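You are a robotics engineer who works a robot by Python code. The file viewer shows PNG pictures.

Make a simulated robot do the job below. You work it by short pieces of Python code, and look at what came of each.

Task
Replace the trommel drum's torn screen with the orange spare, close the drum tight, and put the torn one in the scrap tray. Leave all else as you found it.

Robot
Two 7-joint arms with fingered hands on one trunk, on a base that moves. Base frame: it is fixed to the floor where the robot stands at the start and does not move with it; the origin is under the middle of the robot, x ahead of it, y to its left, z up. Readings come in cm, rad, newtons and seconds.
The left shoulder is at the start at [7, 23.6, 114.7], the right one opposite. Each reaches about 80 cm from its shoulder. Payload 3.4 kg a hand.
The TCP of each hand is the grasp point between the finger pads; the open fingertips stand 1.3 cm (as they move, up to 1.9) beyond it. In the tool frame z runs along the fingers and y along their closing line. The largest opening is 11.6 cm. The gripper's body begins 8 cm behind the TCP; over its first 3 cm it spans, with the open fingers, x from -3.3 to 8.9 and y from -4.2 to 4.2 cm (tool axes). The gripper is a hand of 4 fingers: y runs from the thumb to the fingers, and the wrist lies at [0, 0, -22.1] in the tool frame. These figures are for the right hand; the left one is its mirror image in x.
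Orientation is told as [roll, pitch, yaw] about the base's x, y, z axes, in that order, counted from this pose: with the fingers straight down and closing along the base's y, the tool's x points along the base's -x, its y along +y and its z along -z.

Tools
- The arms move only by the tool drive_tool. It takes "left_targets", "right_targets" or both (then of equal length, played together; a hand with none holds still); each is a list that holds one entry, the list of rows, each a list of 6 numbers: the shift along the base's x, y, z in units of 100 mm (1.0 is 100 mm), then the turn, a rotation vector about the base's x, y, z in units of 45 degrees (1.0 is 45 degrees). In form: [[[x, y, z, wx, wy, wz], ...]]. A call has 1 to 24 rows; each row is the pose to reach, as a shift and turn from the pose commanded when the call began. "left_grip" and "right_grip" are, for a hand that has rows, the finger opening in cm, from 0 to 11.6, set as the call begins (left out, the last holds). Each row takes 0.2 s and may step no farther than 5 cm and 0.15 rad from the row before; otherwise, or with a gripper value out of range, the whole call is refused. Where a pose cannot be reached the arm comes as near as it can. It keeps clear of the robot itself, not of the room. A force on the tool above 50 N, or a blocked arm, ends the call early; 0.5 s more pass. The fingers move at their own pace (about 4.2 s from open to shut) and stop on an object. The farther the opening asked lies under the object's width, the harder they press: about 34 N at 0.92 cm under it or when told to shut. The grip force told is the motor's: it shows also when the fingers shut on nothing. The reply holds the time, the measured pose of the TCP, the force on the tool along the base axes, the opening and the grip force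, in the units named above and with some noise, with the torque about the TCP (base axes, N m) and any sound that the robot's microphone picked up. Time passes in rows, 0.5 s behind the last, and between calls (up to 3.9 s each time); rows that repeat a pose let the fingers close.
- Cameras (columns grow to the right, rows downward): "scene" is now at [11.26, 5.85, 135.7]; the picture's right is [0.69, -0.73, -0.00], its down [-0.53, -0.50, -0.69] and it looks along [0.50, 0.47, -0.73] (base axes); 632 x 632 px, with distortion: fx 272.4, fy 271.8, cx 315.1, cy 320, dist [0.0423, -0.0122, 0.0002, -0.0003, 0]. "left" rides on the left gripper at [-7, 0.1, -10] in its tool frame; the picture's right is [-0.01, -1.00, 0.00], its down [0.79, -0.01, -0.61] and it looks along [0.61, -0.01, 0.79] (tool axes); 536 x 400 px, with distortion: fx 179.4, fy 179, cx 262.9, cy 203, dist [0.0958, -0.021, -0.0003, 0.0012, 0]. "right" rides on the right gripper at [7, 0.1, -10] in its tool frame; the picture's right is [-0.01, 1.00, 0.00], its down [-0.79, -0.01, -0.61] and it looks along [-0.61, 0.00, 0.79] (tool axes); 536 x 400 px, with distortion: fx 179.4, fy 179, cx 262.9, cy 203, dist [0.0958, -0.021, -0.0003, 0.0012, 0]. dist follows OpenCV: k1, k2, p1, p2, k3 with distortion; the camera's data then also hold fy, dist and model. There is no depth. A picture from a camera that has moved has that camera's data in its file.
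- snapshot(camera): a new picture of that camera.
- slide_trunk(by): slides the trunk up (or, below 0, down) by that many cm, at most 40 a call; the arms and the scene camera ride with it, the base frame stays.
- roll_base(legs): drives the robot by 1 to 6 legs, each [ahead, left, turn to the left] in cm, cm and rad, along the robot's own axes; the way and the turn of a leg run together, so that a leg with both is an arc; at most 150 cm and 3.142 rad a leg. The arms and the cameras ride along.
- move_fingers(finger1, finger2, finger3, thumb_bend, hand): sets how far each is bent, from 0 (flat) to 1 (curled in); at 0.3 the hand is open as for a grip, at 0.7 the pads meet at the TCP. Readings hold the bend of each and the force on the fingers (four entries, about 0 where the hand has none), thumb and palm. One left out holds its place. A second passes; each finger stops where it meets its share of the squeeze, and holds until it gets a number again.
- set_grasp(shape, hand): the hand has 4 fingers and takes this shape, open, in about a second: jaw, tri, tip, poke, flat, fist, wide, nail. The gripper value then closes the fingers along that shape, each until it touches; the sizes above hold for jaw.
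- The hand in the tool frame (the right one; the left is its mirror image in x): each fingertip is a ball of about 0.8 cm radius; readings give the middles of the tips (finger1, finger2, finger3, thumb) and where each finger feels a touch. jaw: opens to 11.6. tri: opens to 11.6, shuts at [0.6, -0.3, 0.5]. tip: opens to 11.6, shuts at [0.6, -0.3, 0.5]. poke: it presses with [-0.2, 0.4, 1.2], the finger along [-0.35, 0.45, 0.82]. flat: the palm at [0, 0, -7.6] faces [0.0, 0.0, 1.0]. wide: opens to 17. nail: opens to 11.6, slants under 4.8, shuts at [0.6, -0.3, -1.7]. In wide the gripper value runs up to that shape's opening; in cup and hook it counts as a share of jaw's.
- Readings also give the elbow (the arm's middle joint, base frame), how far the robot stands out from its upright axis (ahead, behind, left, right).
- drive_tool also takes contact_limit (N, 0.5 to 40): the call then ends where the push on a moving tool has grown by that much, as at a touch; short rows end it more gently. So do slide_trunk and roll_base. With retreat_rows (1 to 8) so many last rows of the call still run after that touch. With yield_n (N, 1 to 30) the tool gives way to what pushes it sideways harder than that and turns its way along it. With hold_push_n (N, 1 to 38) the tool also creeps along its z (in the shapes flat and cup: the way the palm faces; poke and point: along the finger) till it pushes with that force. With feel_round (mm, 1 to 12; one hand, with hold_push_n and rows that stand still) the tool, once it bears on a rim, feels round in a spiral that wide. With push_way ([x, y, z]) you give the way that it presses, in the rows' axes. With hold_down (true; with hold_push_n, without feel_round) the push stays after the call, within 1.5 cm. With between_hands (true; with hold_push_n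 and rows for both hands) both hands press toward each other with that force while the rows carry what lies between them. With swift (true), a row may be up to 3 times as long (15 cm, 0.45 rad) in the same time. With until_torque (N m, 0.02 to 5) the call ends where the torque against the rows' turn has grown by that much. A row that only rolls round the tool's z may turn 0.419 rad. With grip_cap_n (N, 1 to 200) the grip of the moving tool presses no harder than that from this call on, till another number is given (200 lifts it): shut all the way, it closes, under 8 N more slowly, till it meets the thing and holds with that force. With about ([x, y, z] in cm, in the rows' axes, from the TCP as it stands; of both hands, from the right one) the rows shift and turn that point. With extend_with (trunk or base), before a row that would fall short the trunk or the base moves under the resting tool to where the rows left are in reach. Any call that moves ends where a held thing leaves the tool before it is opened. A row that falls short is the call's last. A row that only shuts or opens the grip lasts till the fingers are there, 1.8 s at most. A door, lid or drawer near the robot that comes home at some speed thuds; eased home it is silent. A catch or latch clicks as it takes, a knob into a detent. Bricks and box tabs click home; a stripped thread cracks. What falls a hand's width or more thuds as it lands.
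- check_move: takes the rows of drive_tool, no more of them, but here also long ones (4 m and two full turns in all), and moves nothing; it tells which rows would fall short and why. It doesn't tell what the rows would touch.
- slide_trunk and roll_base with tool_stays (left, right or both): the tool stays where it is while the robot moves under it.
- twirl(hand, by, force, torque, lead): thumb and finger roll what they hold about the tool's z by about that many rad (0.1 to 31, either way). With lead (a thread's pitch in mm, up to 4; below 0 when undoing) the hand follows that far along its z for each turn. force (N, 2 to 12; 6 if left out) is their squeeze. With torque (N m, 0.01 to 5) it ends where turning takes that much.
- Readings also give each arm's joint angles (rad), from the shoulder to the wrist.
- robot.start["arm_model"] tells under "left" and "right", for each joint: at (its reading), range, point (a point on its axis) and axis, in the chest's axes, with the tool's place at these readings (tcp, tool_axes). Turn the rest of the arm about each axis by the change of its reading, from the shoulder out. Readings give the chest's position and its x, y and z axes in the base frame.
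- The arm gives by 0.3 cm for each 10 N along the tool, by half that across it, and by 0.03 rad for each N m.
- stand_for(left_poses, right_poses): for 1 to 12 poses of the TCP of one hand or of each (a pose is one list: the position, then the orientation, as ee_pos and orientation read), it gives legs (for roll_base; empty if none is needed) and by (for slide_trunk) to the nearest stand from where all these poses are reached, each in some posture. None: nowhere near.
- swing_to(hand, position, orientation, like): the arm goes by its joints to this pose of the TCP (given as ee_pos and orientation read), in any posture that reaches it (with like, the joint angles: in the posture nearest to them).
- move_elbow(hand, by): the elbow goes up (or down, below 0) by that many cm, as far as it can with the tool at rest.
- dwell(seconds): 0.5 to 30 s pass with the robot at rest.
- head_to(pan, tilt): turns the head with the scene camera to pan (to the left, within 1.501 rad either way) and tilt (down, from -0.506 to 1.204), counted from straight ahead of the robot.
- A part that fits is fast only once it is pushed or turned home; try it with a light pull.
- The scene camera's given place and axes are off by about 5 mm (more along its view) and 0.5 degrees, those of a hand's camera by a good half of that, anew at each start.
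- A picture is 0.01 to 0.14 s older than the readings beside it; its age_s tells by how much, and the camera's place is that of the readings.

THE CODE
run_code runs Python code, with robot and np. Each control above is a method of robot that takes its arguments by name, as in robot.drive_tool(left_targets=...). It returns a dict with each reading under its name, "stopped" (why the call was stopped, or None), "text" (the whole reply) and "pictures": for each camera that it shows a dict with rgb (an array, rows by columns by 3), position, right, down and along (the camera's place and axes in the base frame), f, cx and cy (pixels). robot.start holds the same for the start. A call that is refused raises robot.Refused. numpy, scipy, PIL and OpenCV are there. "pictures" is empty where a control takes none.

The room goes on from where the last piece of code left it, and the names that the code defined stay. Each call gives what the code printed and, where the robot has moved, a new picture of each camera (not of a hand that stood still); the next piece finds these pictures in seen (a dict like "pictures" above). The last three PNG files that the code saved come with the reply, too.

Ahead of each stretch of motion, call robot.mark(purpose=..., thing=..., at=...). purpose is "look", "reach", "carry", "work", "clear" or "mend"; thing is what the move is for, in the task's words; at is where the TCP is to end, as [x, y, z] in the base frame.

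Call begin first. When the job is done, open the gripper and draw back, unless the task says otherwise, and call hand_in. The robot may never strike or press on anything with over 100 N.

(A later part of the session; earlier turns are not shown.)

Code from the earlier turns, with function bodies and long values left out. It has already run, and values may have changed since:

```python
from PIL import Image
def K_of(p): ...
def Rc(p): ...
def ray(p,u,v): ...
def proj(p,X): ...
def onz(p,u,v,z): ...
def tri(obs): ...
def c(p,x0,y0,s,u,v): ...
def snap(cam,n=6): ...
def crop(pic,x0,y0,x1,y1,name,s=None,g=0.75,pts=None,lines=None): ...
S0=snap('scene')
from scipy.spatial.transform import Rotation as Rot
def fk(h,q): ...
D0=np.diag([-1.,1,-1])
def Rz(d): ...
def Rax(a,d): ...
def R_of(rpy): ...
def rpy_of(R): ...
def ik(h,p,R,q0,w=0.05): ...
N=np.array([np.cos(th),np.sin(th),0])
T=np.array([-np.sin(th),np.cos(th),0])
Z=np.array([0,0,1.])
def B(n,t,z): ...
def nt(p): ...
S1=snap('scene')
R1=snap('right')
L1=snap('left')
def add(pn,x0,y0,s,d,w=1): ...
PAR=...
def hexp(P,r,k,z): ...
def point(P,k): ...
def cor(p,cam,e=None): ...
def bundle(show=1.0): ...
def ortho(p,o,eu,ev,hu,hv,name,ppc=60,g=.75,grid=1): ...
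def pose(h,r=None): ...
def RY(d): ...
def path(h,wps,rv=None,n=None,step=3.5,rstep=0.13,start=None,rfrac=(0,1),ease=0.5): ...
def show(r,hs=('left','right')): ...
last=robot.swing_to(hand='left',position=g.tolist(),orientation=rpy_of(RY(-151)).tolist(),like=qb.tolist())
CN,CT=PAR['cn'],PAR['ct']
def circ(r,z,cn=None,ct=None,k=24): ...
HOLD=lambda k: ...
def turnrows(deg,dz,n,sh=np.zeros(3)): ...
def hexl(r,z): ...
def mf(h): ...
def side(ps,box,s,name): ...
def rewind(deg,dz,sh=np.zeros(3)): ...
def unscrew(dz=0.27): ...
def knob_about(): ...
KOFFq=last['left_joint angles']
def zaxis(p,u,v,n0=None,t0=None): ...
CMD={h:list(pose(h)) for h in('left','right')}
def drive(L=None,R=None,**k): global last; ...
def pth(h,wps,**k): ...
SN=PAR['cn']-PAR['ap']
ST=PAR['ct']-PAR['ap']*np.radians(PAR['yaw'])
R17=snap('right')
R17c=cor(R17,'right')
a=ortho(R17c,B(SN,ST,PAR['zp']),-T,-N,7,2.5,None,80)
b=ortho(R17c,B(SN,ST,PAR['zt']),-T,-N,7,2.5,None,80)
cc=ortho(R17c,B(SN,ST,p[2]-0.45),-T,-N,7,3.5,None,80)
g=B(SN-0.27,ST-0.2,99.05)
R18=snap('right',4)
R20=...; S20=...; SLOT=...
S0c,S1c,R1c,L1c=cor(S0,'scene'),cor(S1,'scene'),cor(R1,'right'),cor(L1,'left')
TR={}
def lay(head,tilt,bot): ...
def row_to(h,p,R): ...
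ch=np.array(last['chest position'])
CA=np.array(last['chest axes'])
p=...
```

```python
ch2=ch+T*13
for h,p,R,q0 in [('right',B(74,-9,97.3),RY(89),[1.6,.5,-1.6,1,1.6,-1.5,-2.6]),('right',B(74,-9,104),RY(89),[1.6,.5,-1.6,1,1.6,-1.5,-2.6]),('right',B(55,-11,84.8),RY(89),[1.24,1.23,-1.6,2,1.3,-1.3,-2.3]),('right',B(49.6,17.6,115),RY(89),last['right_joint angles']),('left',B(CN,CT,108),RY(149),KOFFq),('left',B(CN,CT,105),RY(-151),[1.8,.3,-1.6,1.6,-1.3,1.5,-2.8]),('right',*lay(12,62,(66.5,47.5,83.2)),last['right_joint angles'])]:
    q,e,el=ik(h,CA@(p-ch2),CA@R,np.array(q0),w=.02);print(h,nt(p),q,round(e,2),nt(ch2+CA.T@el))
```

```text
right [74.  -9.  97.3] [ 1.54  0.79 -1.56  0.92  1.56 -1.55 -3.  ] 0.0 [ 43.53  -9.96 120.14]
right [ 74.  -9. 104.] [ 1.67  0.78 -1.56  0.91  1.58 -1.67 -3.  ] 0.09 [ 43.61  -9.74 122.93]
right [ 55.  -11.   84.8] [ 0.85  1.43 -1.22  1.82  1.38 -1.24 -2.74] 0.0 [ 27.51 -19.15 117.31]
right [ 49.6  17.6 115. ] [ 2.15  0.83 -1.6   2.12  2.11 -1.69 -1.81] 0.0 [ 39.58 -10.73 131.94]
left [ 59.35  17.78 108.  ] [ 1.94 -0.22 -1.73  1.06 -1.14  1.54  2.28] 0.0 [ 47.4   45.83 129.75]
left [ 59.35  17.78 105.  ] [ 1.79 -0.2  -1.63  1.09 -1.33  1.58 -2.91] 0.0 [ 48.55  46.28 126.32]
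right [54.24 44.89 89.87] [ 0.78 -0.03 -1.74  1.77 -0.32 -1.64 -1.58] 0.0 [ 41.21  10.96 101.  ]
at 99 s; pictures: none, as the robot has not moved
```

```python
pL,RL=lay(8,63,(66.3,48.0,83.6))
robot.mark(purpose='carry',thing='torn screen',at=pL.tolist())
drive(R=pth('right',[B(48.5,17.65,115.2)],n=3))
def roll(left):
    global last
    b0=np.array(last['robot x, y, heading'])
    last=robot.roll_base(legs=[[0.0,float(left),0.0]] if np.isscalar(left) else [list(map(float,left))]);show(last);print(b0,last['robot x, y, heading'])
    for h in CMD:CMD[h]=list(pose(h))
BASE0=np.array(last['robot x, y, heading'])
roll(16)
rows=pth('right',[B(50,39,112),pL+Z*8],rv=Rot.from_matrix(RL@CMD['right'][1].T).as_rotvec(),n=14)
print(robot.check_move(right_targets=[rows+[row_to('right',pL,RL)]])['text'])
```

```text
t 100.4 stopped: None ["right joints allow a turn about the tool's z of: [5.061, -1.571]"]
right p [ 48.46  17.79 115.19] yaw 89.6 zax [-0.001, 0.001, -1.0] F [-0.48 -0.15 -0.9 ] Tq [-0.02 -0.02 -0.02] gap 0.05 grip 18.1 ff [18.0, 15.4, 15.6, 0.0, 17.8, 0.0] q [1.906, 0.335, -1.342, 1.902, 1.986, -1.772, -1.503] el [ 47.66 -12.06 130.29]
  cmd [ 48.5   17.65 115.2 ] meas-cmd [-0.04  0.14 -0.01] meanF [-0.48 -0.15 -0.9 ]
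t 102.8 stopped: None []
left p [ 52.17  78.05 113.16] yaw 149.0 zax [0.006, 0.001, -1.0] F [-0.13 -0.06 -1.4 ] Tq [-0.01  0.    0.  ] gap 2.45 grip 25.1 ff [24.0, 23.7, 25.0, 0.0, 22.6, 0.1] q [2.159, 1.597, -1.681, 1.925, -1.412, 2.014, 1.405] el [ 25.64  85.42 121.66]
right p [ 48.7   33.78 115.07] yaw 89.7 zax [-0.001, 0.001, -1.0] F [-0.19  0.07 -0.5 ] Tq [-0.03  0.01 -0.02] gap 0.05 grip 17.9 ff [17.7, 15.4, 15.6, 0.0, 17.5, 0.0] q [1.906, 0.335, -1.342, 1.902, 1.986, -1.772, -1.503] el [ 47.88   4.1  130.12]
[ 9.08 22.27  0.32] [3.53, 37.86, 0.324]
every row is in reach
right fingertips at the last pose, as now bent (base frame): [[36.6, 59.5, 89.3], [34.9, 62.9, 89.3], [35.5, 63.2, 90.6], [37.2, 59.8, 90.6]]
at 103 s; pictures: scene, right, left
```

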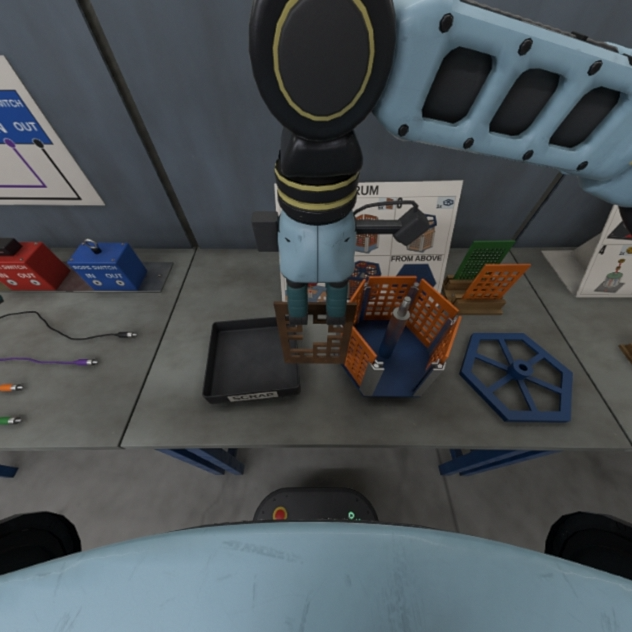

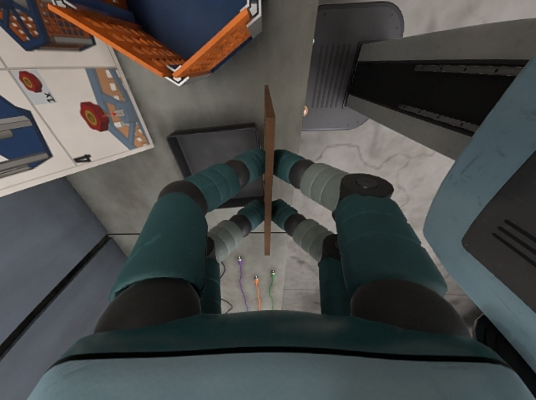

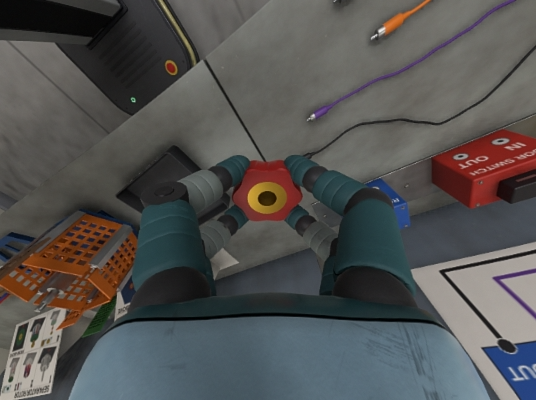

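```python
S21=snap('scene')
drive(R=pth('right',[B(50,41,111),pL+Z*5],rv=RL,n=14))
S22=snap('scene',4);R22=snap('right',4)
def scr_lines(p,R):
    cs=[p+R@np.array(v) for v in[(4.8,0,-.7),(4.8,0,14.2),(-4.8,0,14.2),(-4.8,0,-.7)]];return [(cs[i],cs[(i+1)%4]) for i in range(4)]
tl=[(TR[a],TR[b]) for a,b in[('rimFL','rimFR'),('rimFR','rimBR'),('rimBR','rimBL'),('rimBL','rimFL')]]
crop(cor(S22,'scene'),170,280,340,440,'a.png',6,lines=tl+scr_lines(*pose('right')))
crop(cor(R22,'right'),140,20,400,300,'b.png',4,lines=tl+scr_lines(*pose('right')))
```

```text
t 106.3 stopped: None ["right joints allow a turn about the tool's z of: [5.061, -0.175]"]
right p [53.95 46.13 95.25] yaw 98.1 zax [0.883, 0.126, -0.452] F [-0.48 -0.47 -0.7 ] Tq [-0.01  0.    0.03] gap 0.05 grip 18.2 ff [17.7, 15.7, 15.8, 0.1, 17.4, 0.0] q [1.735, -0.368, -2.129, 1.923, 0.625, -1.679, -0.766] el [ 47.62  22.53 123.16]
  cmd [53.77 46.24 95.05] meas-cmd [ 0.18 -0.11  0.2 ] meanF [-0.48 -0.47 -0.7 ]
at 106 s; pictures: scene, right, a.png, b.png
```

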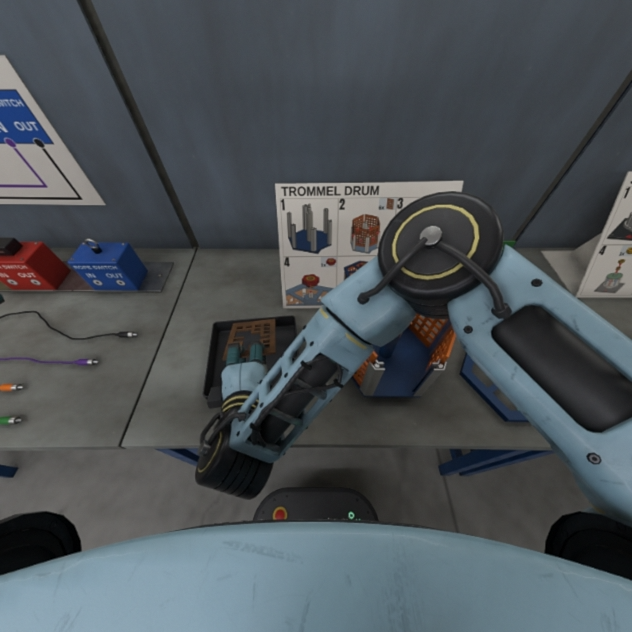

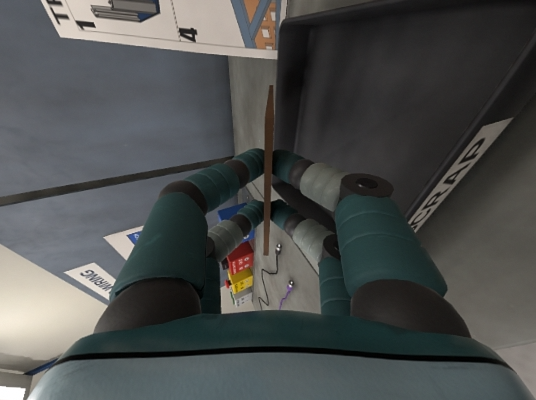

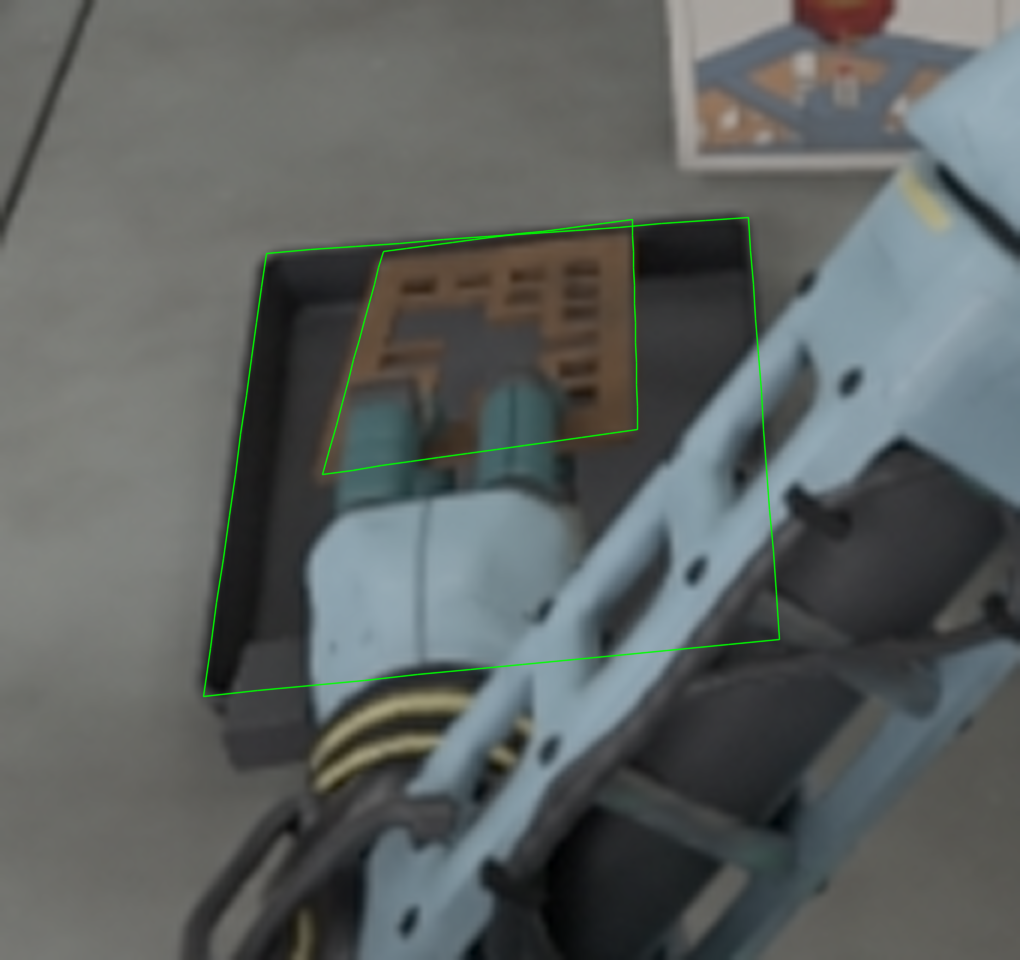

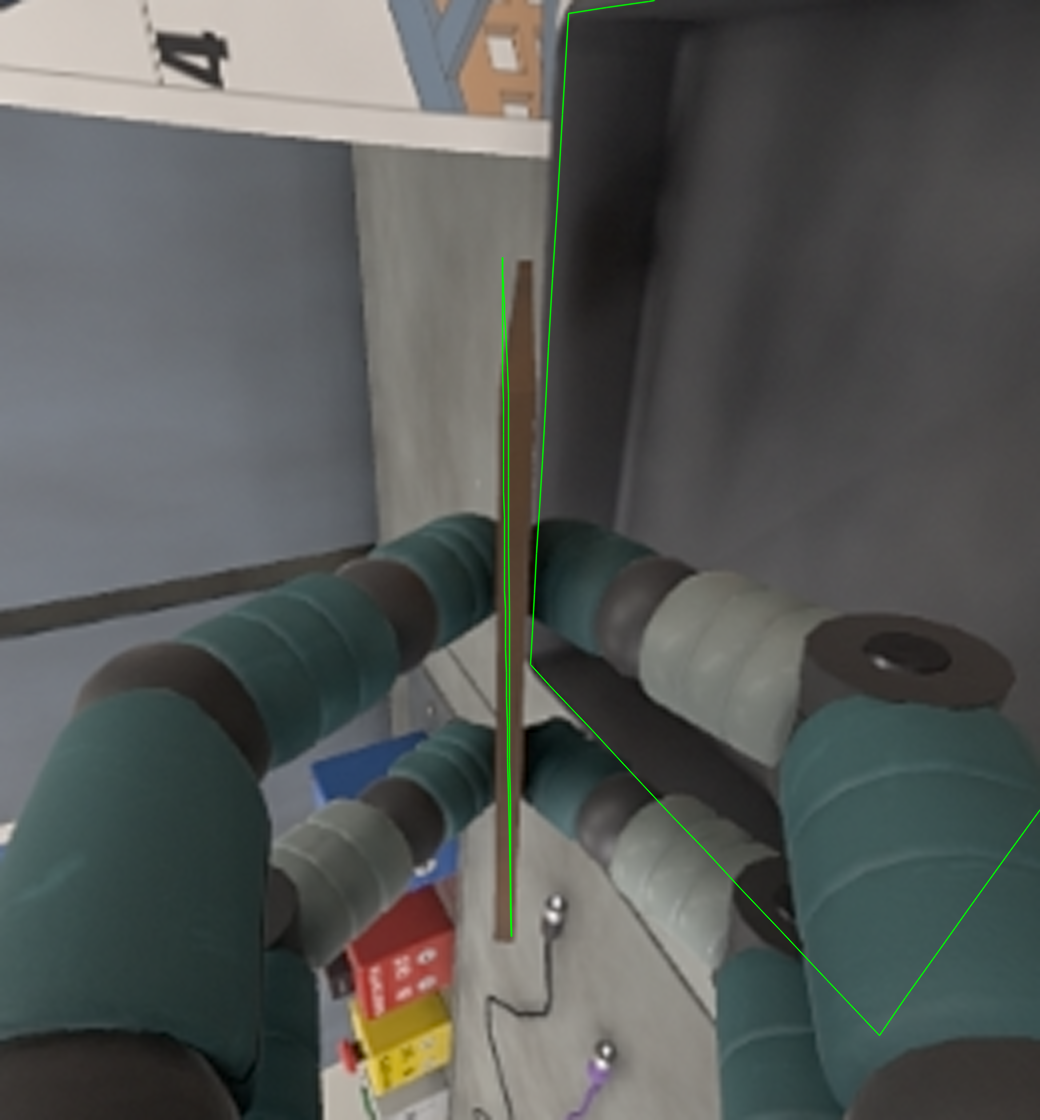

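```python
p,R=pose('right');o,d=ray(cor(R22,'right'),367,184);o=R.T@(o-p);d=R.T@d;kn=o+d*(3.1-o[0])/d[0];print('knuckle',kn)
pL,RL=lay(6,57,(67.1,48.0,83.3))
print('TCP',nt(pL),'knuckle',nt(pL+RL@np.array([0,kn[1],kn[2]])))
drive(R=pth('right',[pL],rv=RL,n=8),contact_limit=4)
R23=snap('right',4);S23=snap('scene',4)
crop(cor(R23,'right'),140,20,460,300,'b.png',3,lines=tl+scr_lines(*pose('right')))
crop(cor(S23,'scene'),170,280,340,440,'a.png',6,lines=tl+scr_lines(*pose('right')))
```

```text
knuckle [ 3.1   3.61 -3.57]
TCP [55.26 46.76 91.03] knuckle [50.32 46.24 89.95]
t 108.8 stopped: None ["right joints allow a turn about the tool's z of: [4.538, -2.094]"]
right p [55.26 46.8  90.99] yaw 96.0 zax [0.835, 0.09, -0.543] F [-0.16 -0.16 -1.  ] Tq [ 0.04  0.05 -0.02] gap 0.0 grip 18.3 ff [17.2, 15.7, 15.6, 0.0, 17.0, 0.0] q [1.442, -0.25, -2.066, 1.791, 0.452, -1.674, -0.984] el [ 48.44  19.46 116.1 ]
  cmd [55.26 46.76 91.03] meas-cmd [ 0.    0.04 -0.04] meanF [-0.16 -0.16 -1.  ]
at 109 s; pictures: scene, right, b.png, a.png
```

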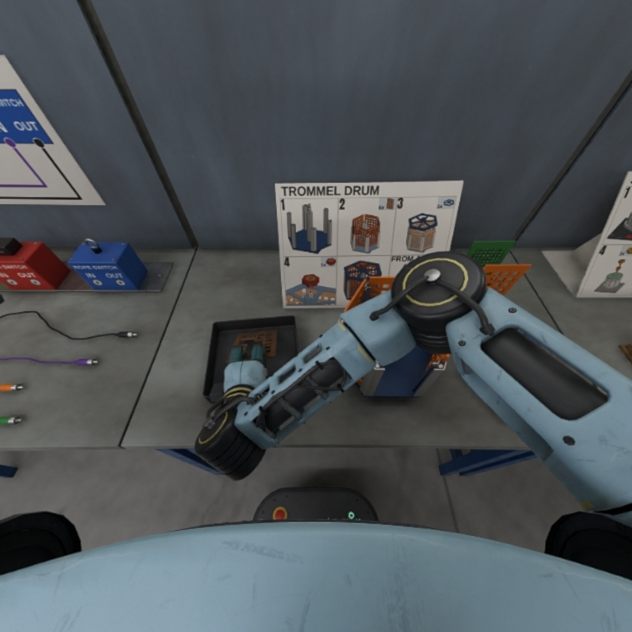

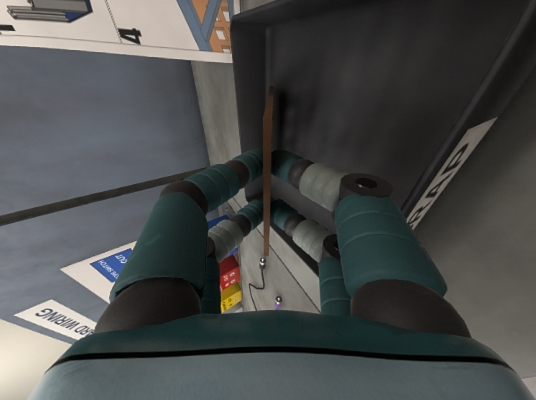

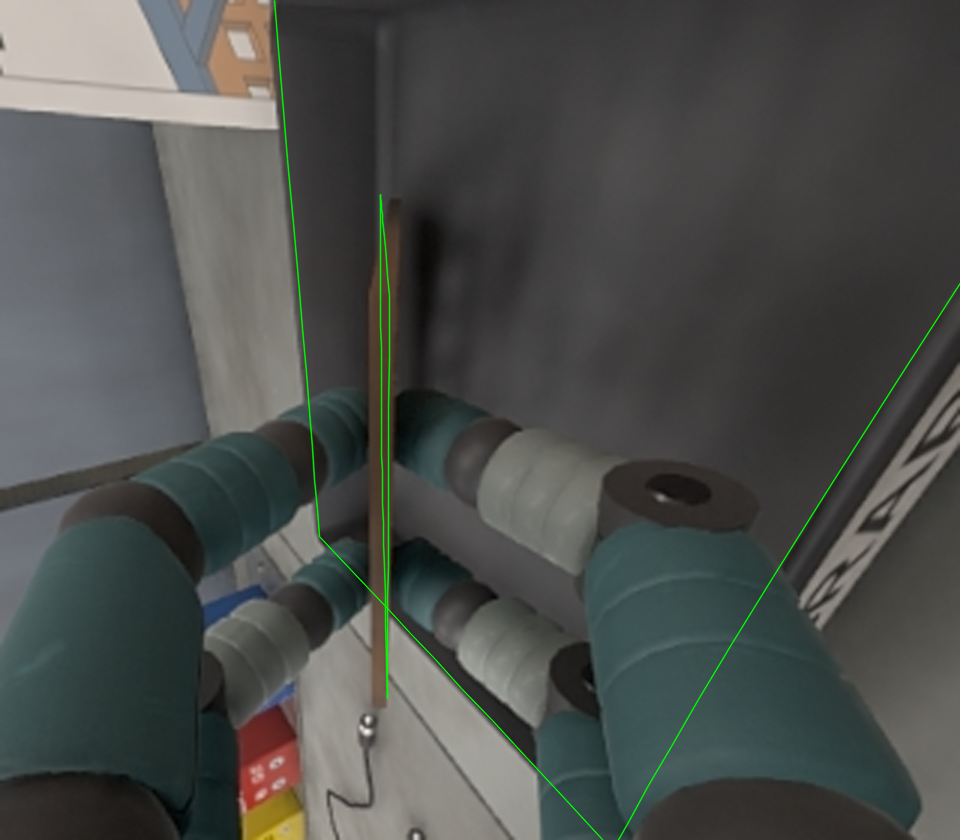

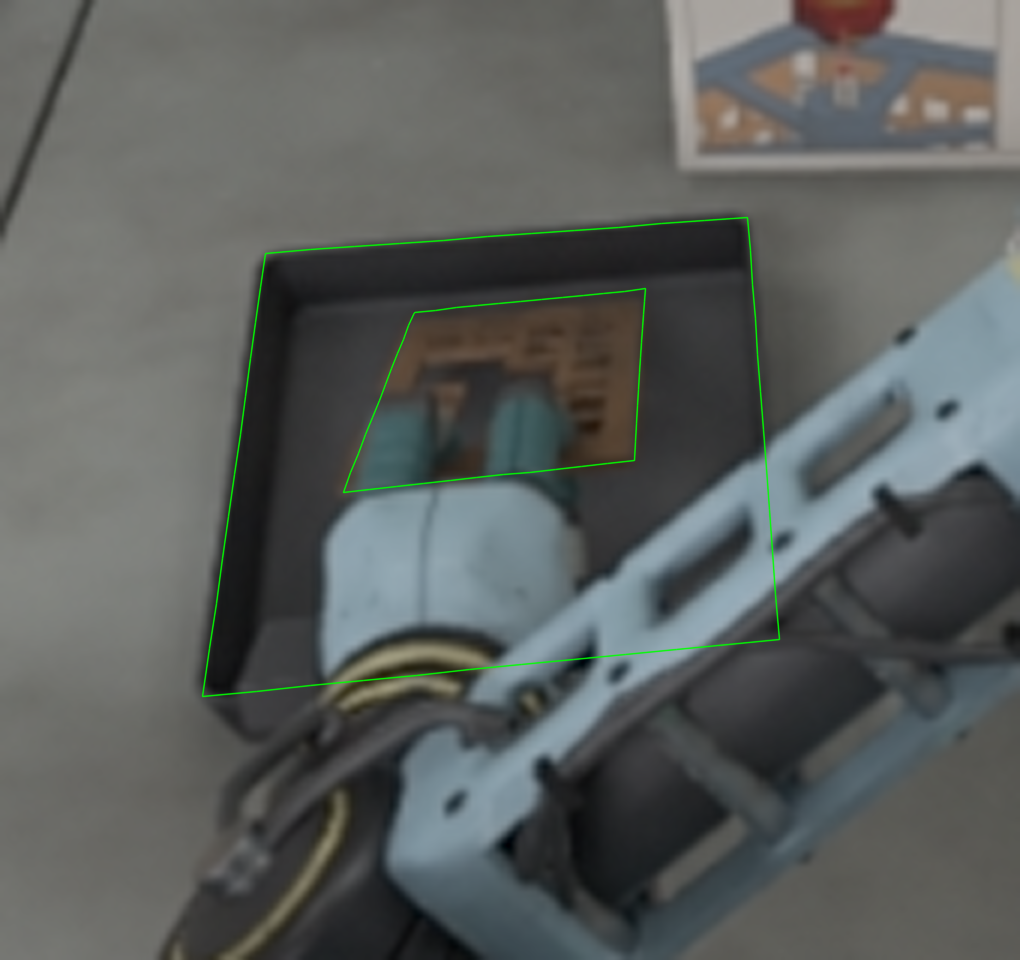

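```python
rows=[];tt=[57,55,50,44,38,32,26,20,15,10]
tips=[(54.7,89.6),(54.5,89.35),(54.3,89.1),(54.05,88.8),(53.8,88.5),(53.5,88.2),(53.2,87.9),(52.8,87.7),(52.3,87.6),(51.7,87.8)]
for i,(tl_,(tn,tz)) in enumerate(zip(tt,tips)):
    R=lay(6,tl_,(0,0,0))[1];gap=min(4,2.8*(0.2*(i+1)+0.3))
    p=B(tn,46.76+(tn-55.26)*0.105,tz)-R@np.array([0,gap/2+.8,.45]);rows.append(row_to('right',p,R))
ck=robot.check_move(right_targets=[rows])['text'];print(ck)
if 'every row' in ck:
    robot.mark(purpose='clear',thing='torn screen',at=p.tolist())
    drive(R=rows,right_grip=4.0)
```

```text
every row is in reach
right fingertips at the last pose, as now bent (base frame): [[36.4, 59.8, 88.3], [34.9, 63.3, 88.3], [36.1, 63.9, 88.6], [37.7, 60.4, 88.4]]
t 111.5 stopped: None ["right joints allow a turn about the tool's z of: [4.712, -1.396]"]
right p [54.36 46.69 88.89] yaw 95.9 zax [0.173, 0.019, -0.985] F [-0.63  0.32 -0.4 ] Tq [-0.01 -0.03 -0.01] gap 4.07 grip 0.1 ff [0.0, 0.1, 0.0, 0.0, 0.1, 0.1] q [1.351, -0.096, -1.686, 1.513, 1.178, -1.457, -1.602] el [ 49.15  15.69 114.76]
  cmd [54.36 46.67 88.73] meas-cmd [-0.    0.02  0.16] meanF [-0.63  0.32 -0.4 ]
at 111 s; pictures: scene, right
```

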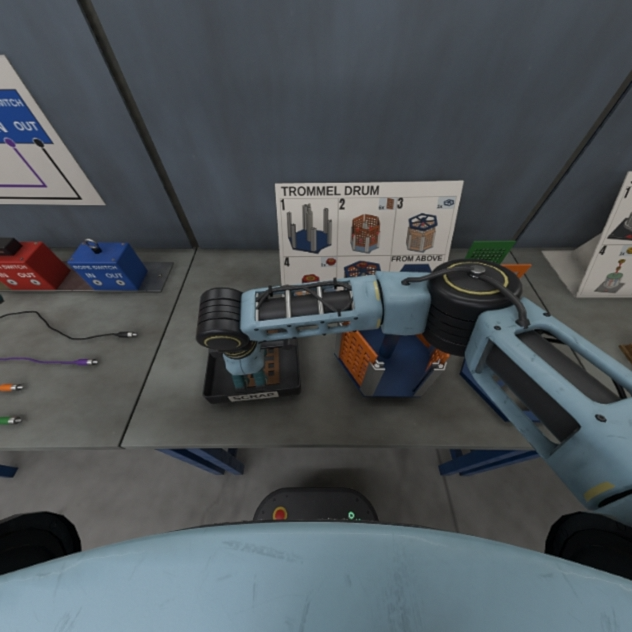

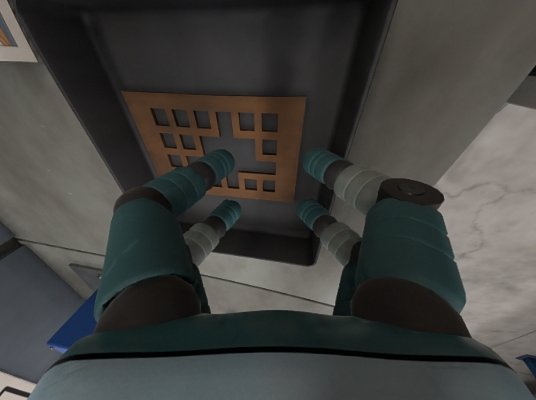

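```python
SP=B(PAR['sn'],PAR['st'],PAR['sz'])
robot.mark(purpose='reach',thing='orange spare screen',at=(SP-Z*0.7).tolist())
drive(R=pth('right',[B(54.3,46,98),B(55,42,107),B(56,34,111)],rv=RY(88.8),n=11),right_grip=3.0)
b=np.array(last['robot x, y, heading']);d=Rot.from_euler('z',-b[2]).apply(np.r_[BASE0[:2]-b[:2],0]);print(d)
roll([d[0],d[1],0.0])
rows=pth('right',[B(61,2,110.5),B(70,-7.5,107),SP+Z*4.5],rv=RY(88.8),n=14)
ck=robot.check_move(right_targets=[rows])['text'];print(ck)
if 'every row' in ck:
    drive(R=rows)
    R24=snap('right');S24=snap('scene');R24c=cor(R24,'right');p,R=pose('right')
    b_=ortho(R24c,SP,-T,-N,7,2.5,None,80);cc=ortho(R24c,B(PAR['sn'],PAR['st'],p[2]-0.45),-T,-N,7,3.5,None,80);a=ortho(R24c,B(PAR['sn'],PAR['st'],86),-T,-N,7,2.5,None,80)
    Image.fromarray(np.vstack([a,b_,cc])).save('a.png')
```

```text
t 114.3 stopped: None ["right joints allow a turn about the tool's z of: [5.236, -1.222]"]
right p [ 56.03  34.12 111.06] yaw 88.9 zax [0.002, 0.003, -1.0] F [-0.32  0.   -0.8 ] Tq [-0.02 -0.02  0.02] gap 3.03 grip 0.1 ff [0.1, 0.1, 0.0, 0.0, 0.1, 0.1] q [1.778, 0.304, -1.403, 1.709, 1.803, -1.763, -1.689] el [ 49.1    4.82 126.7 ]
  cmd [ 56.  34. 111.] meas-cmd [0.03 0.12 0.06] meanF [-0.32  0.   -0.8 ]
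[  0.3  -16.55   0.  ]
t 116.6 stopped: None []
left p [ 52.16  61.93 113.04] yaw 149.2 zax [0.007, -0.0, -1.0] F [-0.51  0.07 -0.7 ] Tq [0.   0.04 0.  ] gap 2.43 grip 24.7 ff [23.4, 23.0, 24.6, 0.0, 22.5, 0.0] q [2.159, 1.599, -1.681, 1.925, -1.412, 2.014, 1.405] el [ 25.34  69.07 121.76]
right p [ 56.03  17.96 111.17] yaw 88.9 zax [0.002, 0.001, -1.0] F [0.86 0.66 0.3 ] Tq [ 0.    0.   -0.02] gap 3.03 grip 0.1 ff [0.1, 0.1, 0.0, 0.1, 0.0, 0.0] q [1.778, 0.305, -1.403, 1.71, 1.803, -1.765, -1.689] el [ 49.37 -11.62 126.88]
[ 3.53 37.86  0.32] [9.15, 22.19, 0.326]
every row is in reach
right fingertips at the last pose, as now bent (base frame): [[71.3, 12.7, 101.9], [70.2, 16.4, 101.9], [74.5, 17.8, 102.0], [75.7, 14.2, 101.9]]
t 120.0 stopped: None ["right joints allow a turn about the tool's z of: [5.585, -0.349]"]
right p [ 73.88  -9.33 102.48] yaw 89.0 zax [-0.004, 0.002, -1.0] F [-1.21 -0.43 -0.3 ] Tq [-0.03  0.   -0.01] gap 3.03 grip 0.0 ff [0.0, 0.1, 0.0, 0.0, 0.1, 0.0] q [1.593, 0.686, -1.475, 1.187, 1.548, -1.677, -2.634] el [ 45.47 -21.07 121.55]
  cmd [ 73.9   -9.09 102.44] meas-cmd [-0.02 -0.24  0.04] meanF [-1.21 -0.43 -0.3 ]
at 120 s; pictures: scene, right, left, a.png
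```

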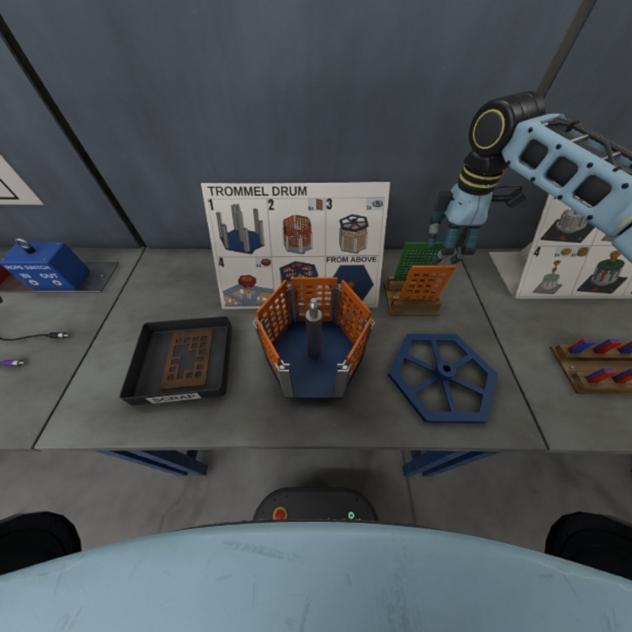

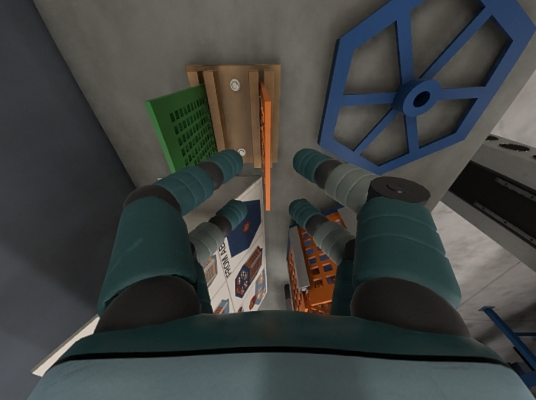

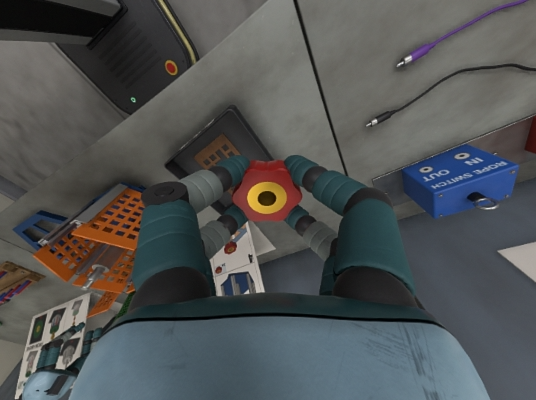

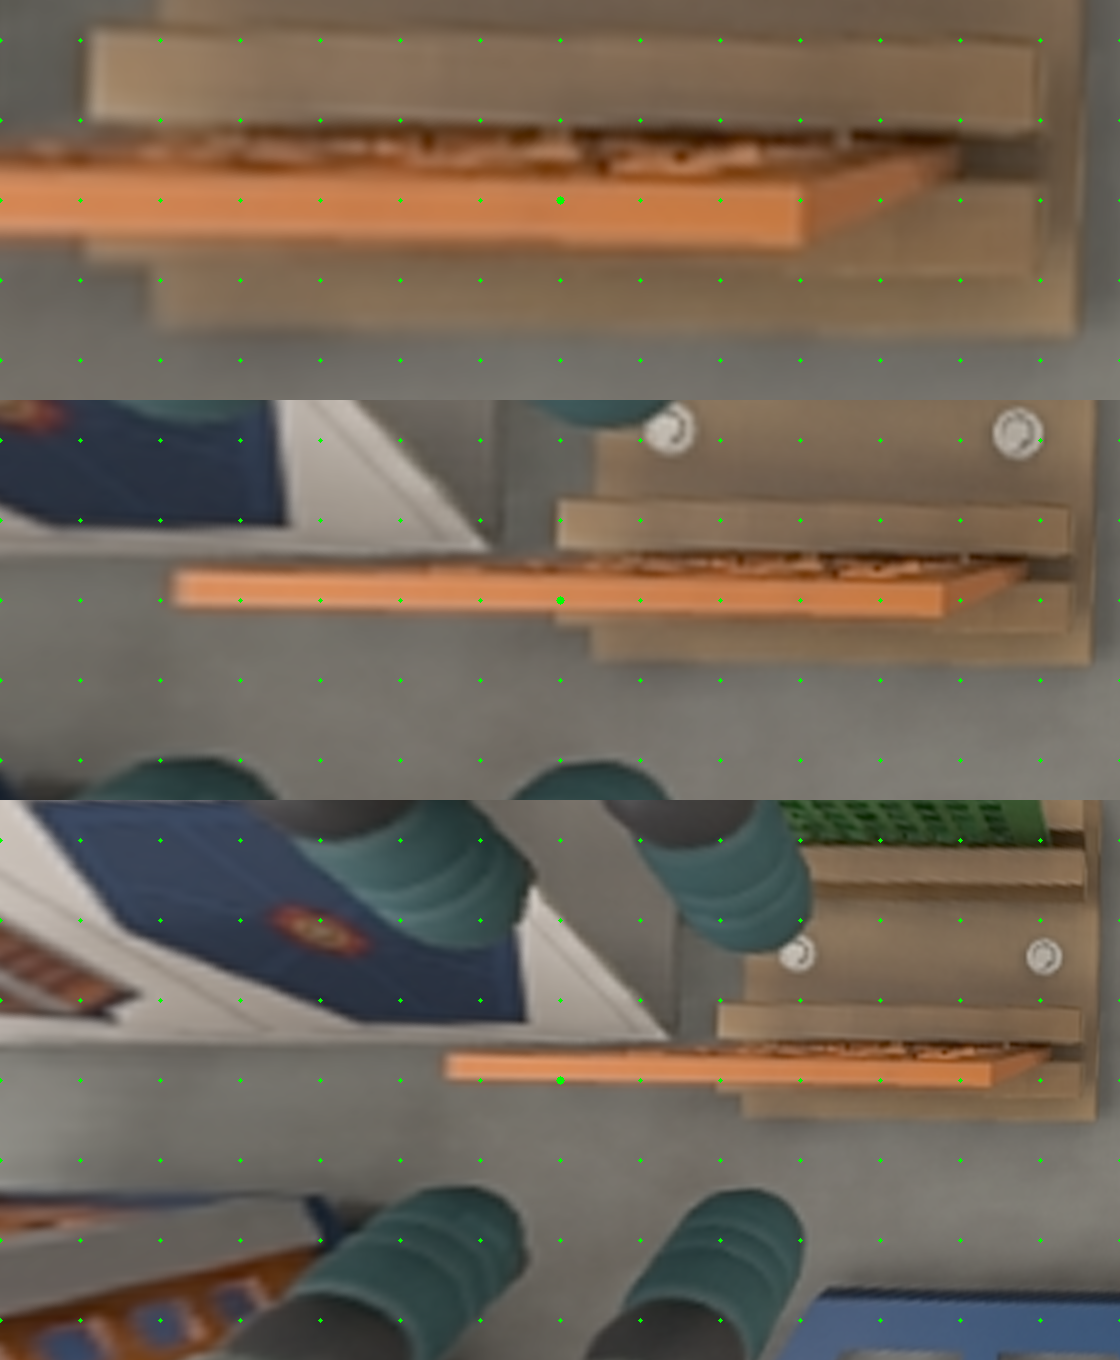

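```python
g=B(73.9+0.38,-9.09+0.3,97.17)
drive(R=pth('right',[g],n=5))
R25=snap('right',4)
if last['stopped'] is None and abs(last['right_force'][2])<2:
    drive(R=HOLD(3),right_grip=0.0,grip_cap_n=18);print(last['right_fingertips'],last.get('right_touch'))
    R26=snap('right',4)
    robot.mark(purpose='carry',thing='orange spare screen',at=SLOT[0].tolist())
    drive(R=turnrows(0,4.5,5),contact_limit=8)
    R27=snap('right')
    side([R25,R26,R27,R20],(235,60,305,270),4,'a.png')
```

```text
t 121.7 stopped: None ["right joints allow a turn about the tool's z of: [5.585, -0.349]"]
right p [74.29 -9.03 97.11] yaw 89.0 zax [-0.002, 0.002, -1.0] F [ 1.05  0.27 -1.1 ] Tq [ 0.03 -0.02 -0.02] gap 3.03 grip 0.0 ff [0.0, 0.0, 0.0, 0.0, 0.1, 0.1] q [1.496, 0.672, -1.487, 1.168, 1.504, -1.58, -2.642] el [ 45.95 -20.86 119.2 ]
  cmd [74.28 -8.79 97.17] meas-cmd [ 0.01 -0.24 -0.06] meanF [ 1.05  0.27 -1.1 ]
t 124.3 stopped: None ["right joints allow a turn about the tool's z of: [5.585, -0.349]"]
right p [74.3  -9.03 97.09] yaw 89.2 zax [0.001, 0.003, -1.0] F [-0.41 -0.28  0.5 ] Tq [-0.02  0.01  0.02] gap 0.0 grip 17.7 ff [16.7, 15.9, 13.8, 0.0, 18.6, 0.0] q [1.496, 0.672, -1.487, 1.168, 1.504, -1.58, -2.642] el [ 45.95 -20.86 119.2 ]
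  cmd [74.28 -8.79 97.17] meas-cmd [ 0.02 -0.24 -0.08] meanF [ 0.    0.04 -0.04]
[[1.92, 0.69, 0.36], [-1.9, 0.69, 0.38], [-1.81, -0.67, 0.24], [1.86, -0.72, 0.44]] [[1.9, 0.22, 0.41], [-1.79, 0.22, 0.37], [-1.98, -0.24, 0.33], [1.93, -0.21, 0.46]]
t 126.8 stopped: None ["right joints allow a turn about the tool's z of: [5.585, -0.349]"]
right p [ 74.54  -9.   101.63] yaw 88.8 zax [-0.002, 0.002, -1.0] F [ 0.26  0.44 -0.9 ] Tq [ 0.01 -0.    0.01] gap 0.0 grip 18.5 ff [17.7, 15.6, 15.3, 0.1, 18.0, 0.1] q [1.585, 0.667, -1.487, 1.159, 1.546, -1.658, -2.635] el [ 45.87 -20.46 121.51]
  cmd [ 74.28  -8.79 101.67] meas-cmd [ 0.26 -0.21 -0.04] meanF [ 0.26  0.44 -0.9 ]
at 127 s; pictures: scene, right, a.png
```

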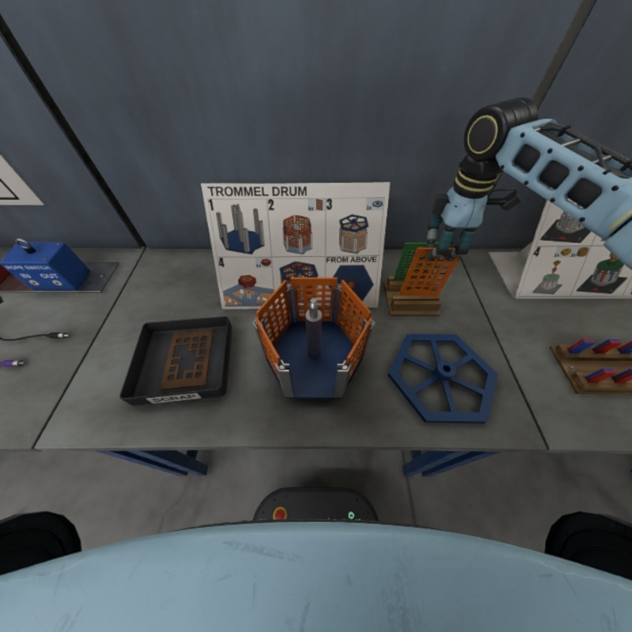

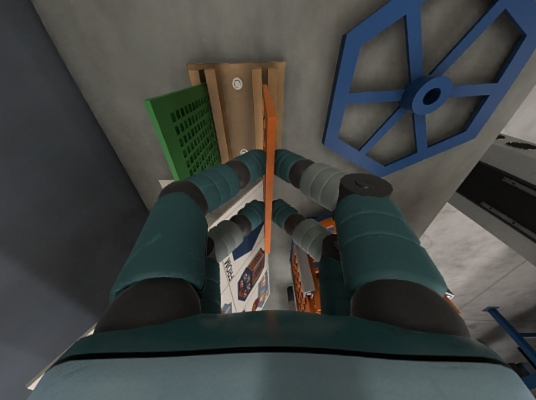

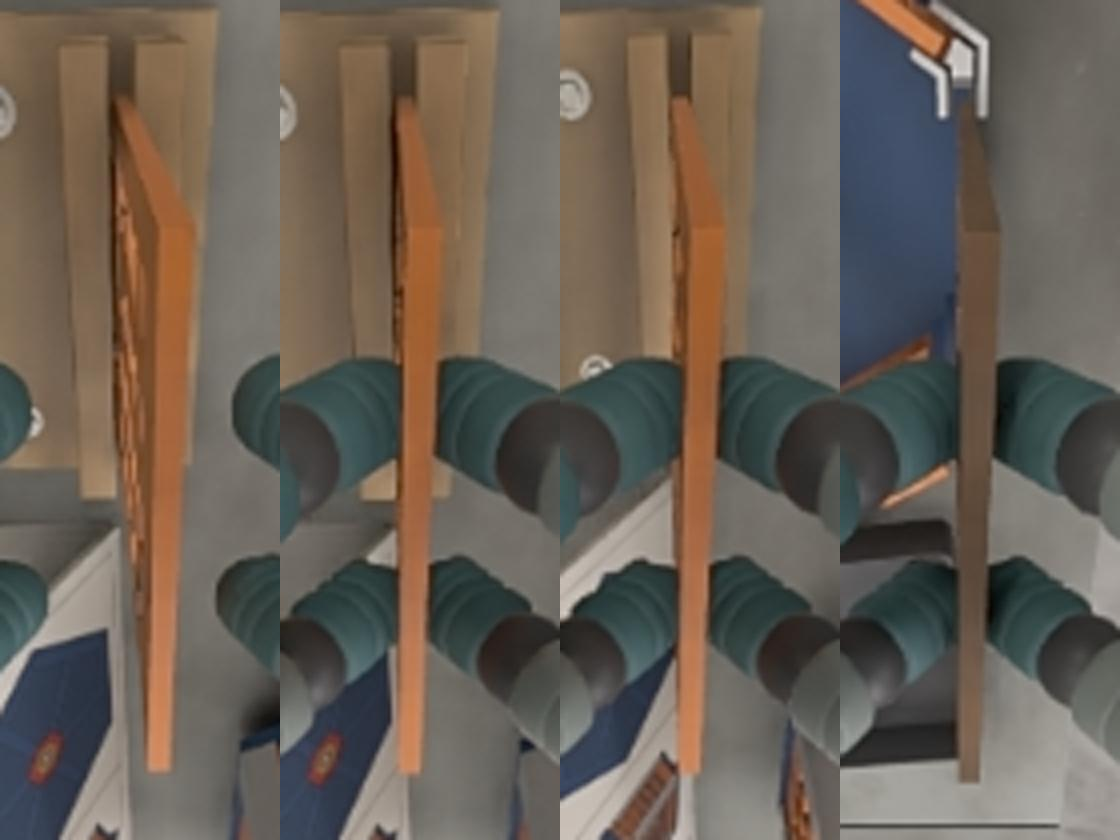

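```python
g=B(49.55,17.8,113.0)
drive(R=pth('right',[B(71.5,-8.5,106.5),B(62,-4,114),B(52,7,116.2),B(49.3,15.8,115.7),B(49.5,17.75,114.6),g],rv=RY(89.1),n=19,ease=0.9))
R28=snap('right');S28=snap('scene')
side([R28,R20],(245,55,290,125),12,'a.png');side([S28,S20],(275,345,355,385),7,'b.png')
```

```text
t 131.2 stopped: None ["right joints allow a turn about the tool's z of: [5.061, -1.571]"]
right p [ 49.6   17.51 113.02] yaw 89.1 zax [-0.006, -0.002, -1.0] F [-0.73 -0.59 -1.4 ] Tq [0.   0.01 0.  ] gap 0.03 grip 18.3 ff [17.8, 15.2, 15.0, 0.0, 18.0, 0.0] q [1.979, 0.353, -1.482, 1.911, 2.012, -1.651, -1.541] el [ 47.21 -12.76 131.64]
  cmd [ 49.55  17.8  113.  ] meas-cmd [ 0.05 -0.29  0.02] meanF [-0.73 -0.59 -1.4 ]
at 131 s; pictures: scene, right, a.png, b.png
```

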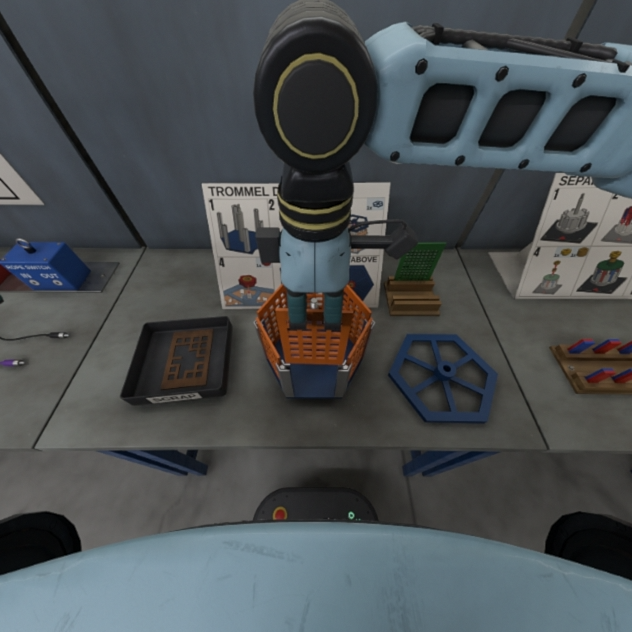

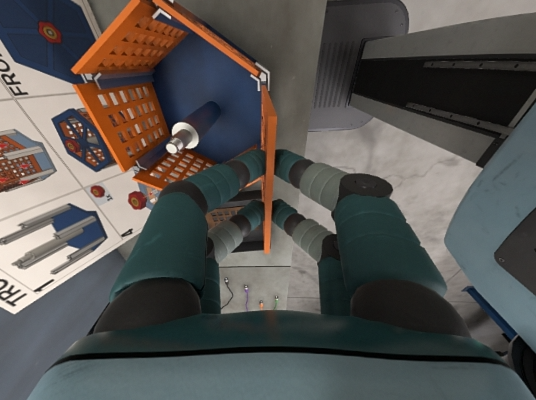

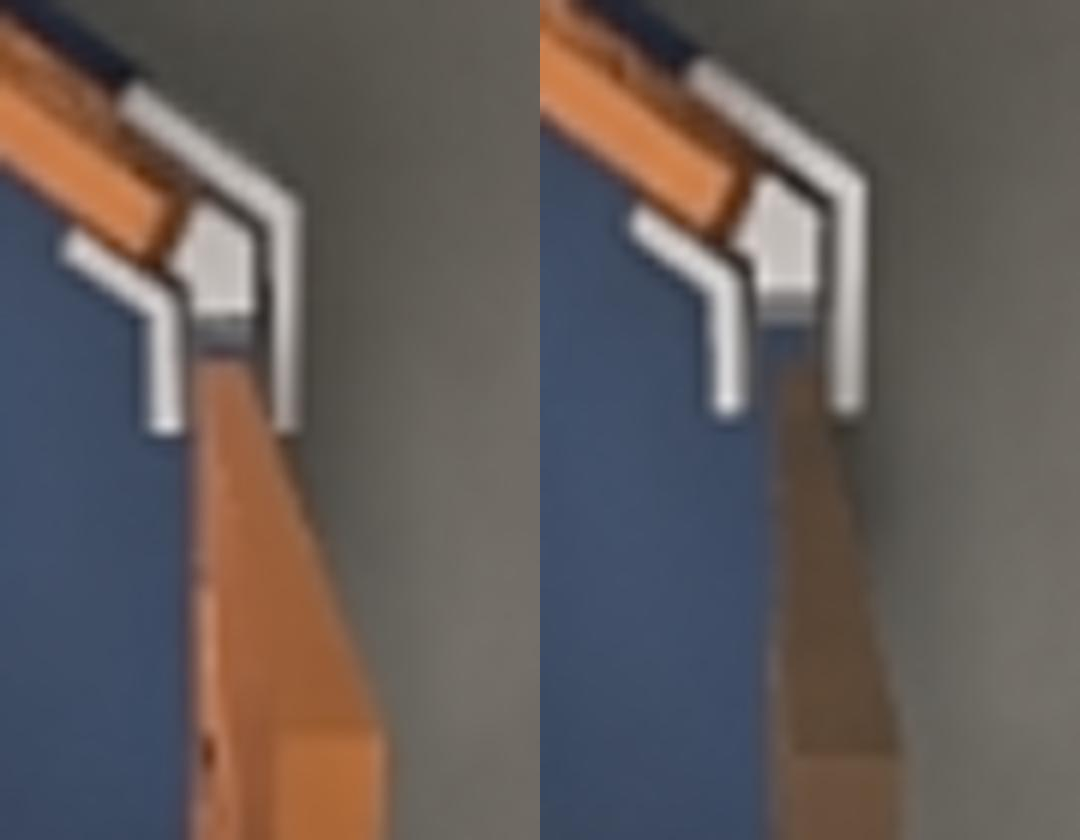

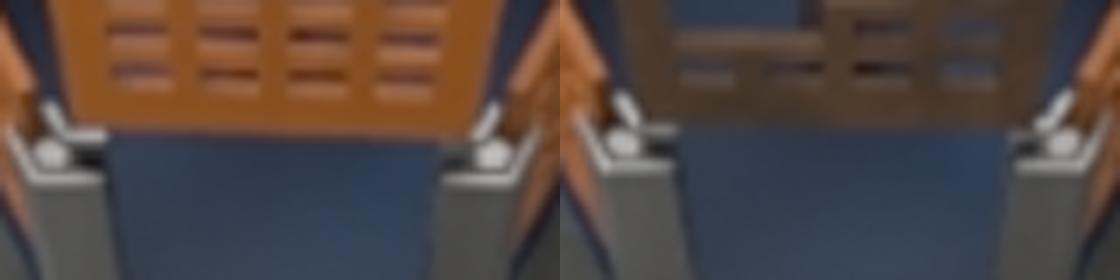

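```python
robot.mark(purpose='work',thing='orange spare screen',at=SLOT[0].tolist())
Rn=RY(90.0)
rows=[row_to('right',B(49.45,17.9,z),Rn) for z in (112.6,112.2,111.8,111.4,111.0,110.5,110.0)]
drive(R=rows,contact_limit=4)
R29=snap('right',4);S29=snap('scene',4)
side([R28,R29],(245,55,290,125),12,'a.png');side([S28,S29],(275,345,355,385),7,'b.png')
```

```text
t 133.3 stopped: None ["right joints allow a turn about the tool's z of: [5.061, -1.396]"]
right p [ 49.57  17.66 109.98] yaw 90.1 zax [-0.006, -0.001, -1.0] F [-0.02  0.85 -0.3 ] Tq [0.02 0.   0.  ] gap 0.03 grip 17.9 ff [17.9, 15.3, 15.0, 0.0, 18.2, 0.1] q [1.927, 0.358, -1.52, 1.957, 1.948, -1.606, -1.539] el [ 47.55 -12.77 130.37]
  cmd [ 49.45  17.9  110.  ] meas-cmd [ 0.12 -0.24 -0.02] meanF [-0.02  0.85 -0.3 ]
at 133 s; pictures: scene, right, a.png, b.png
```

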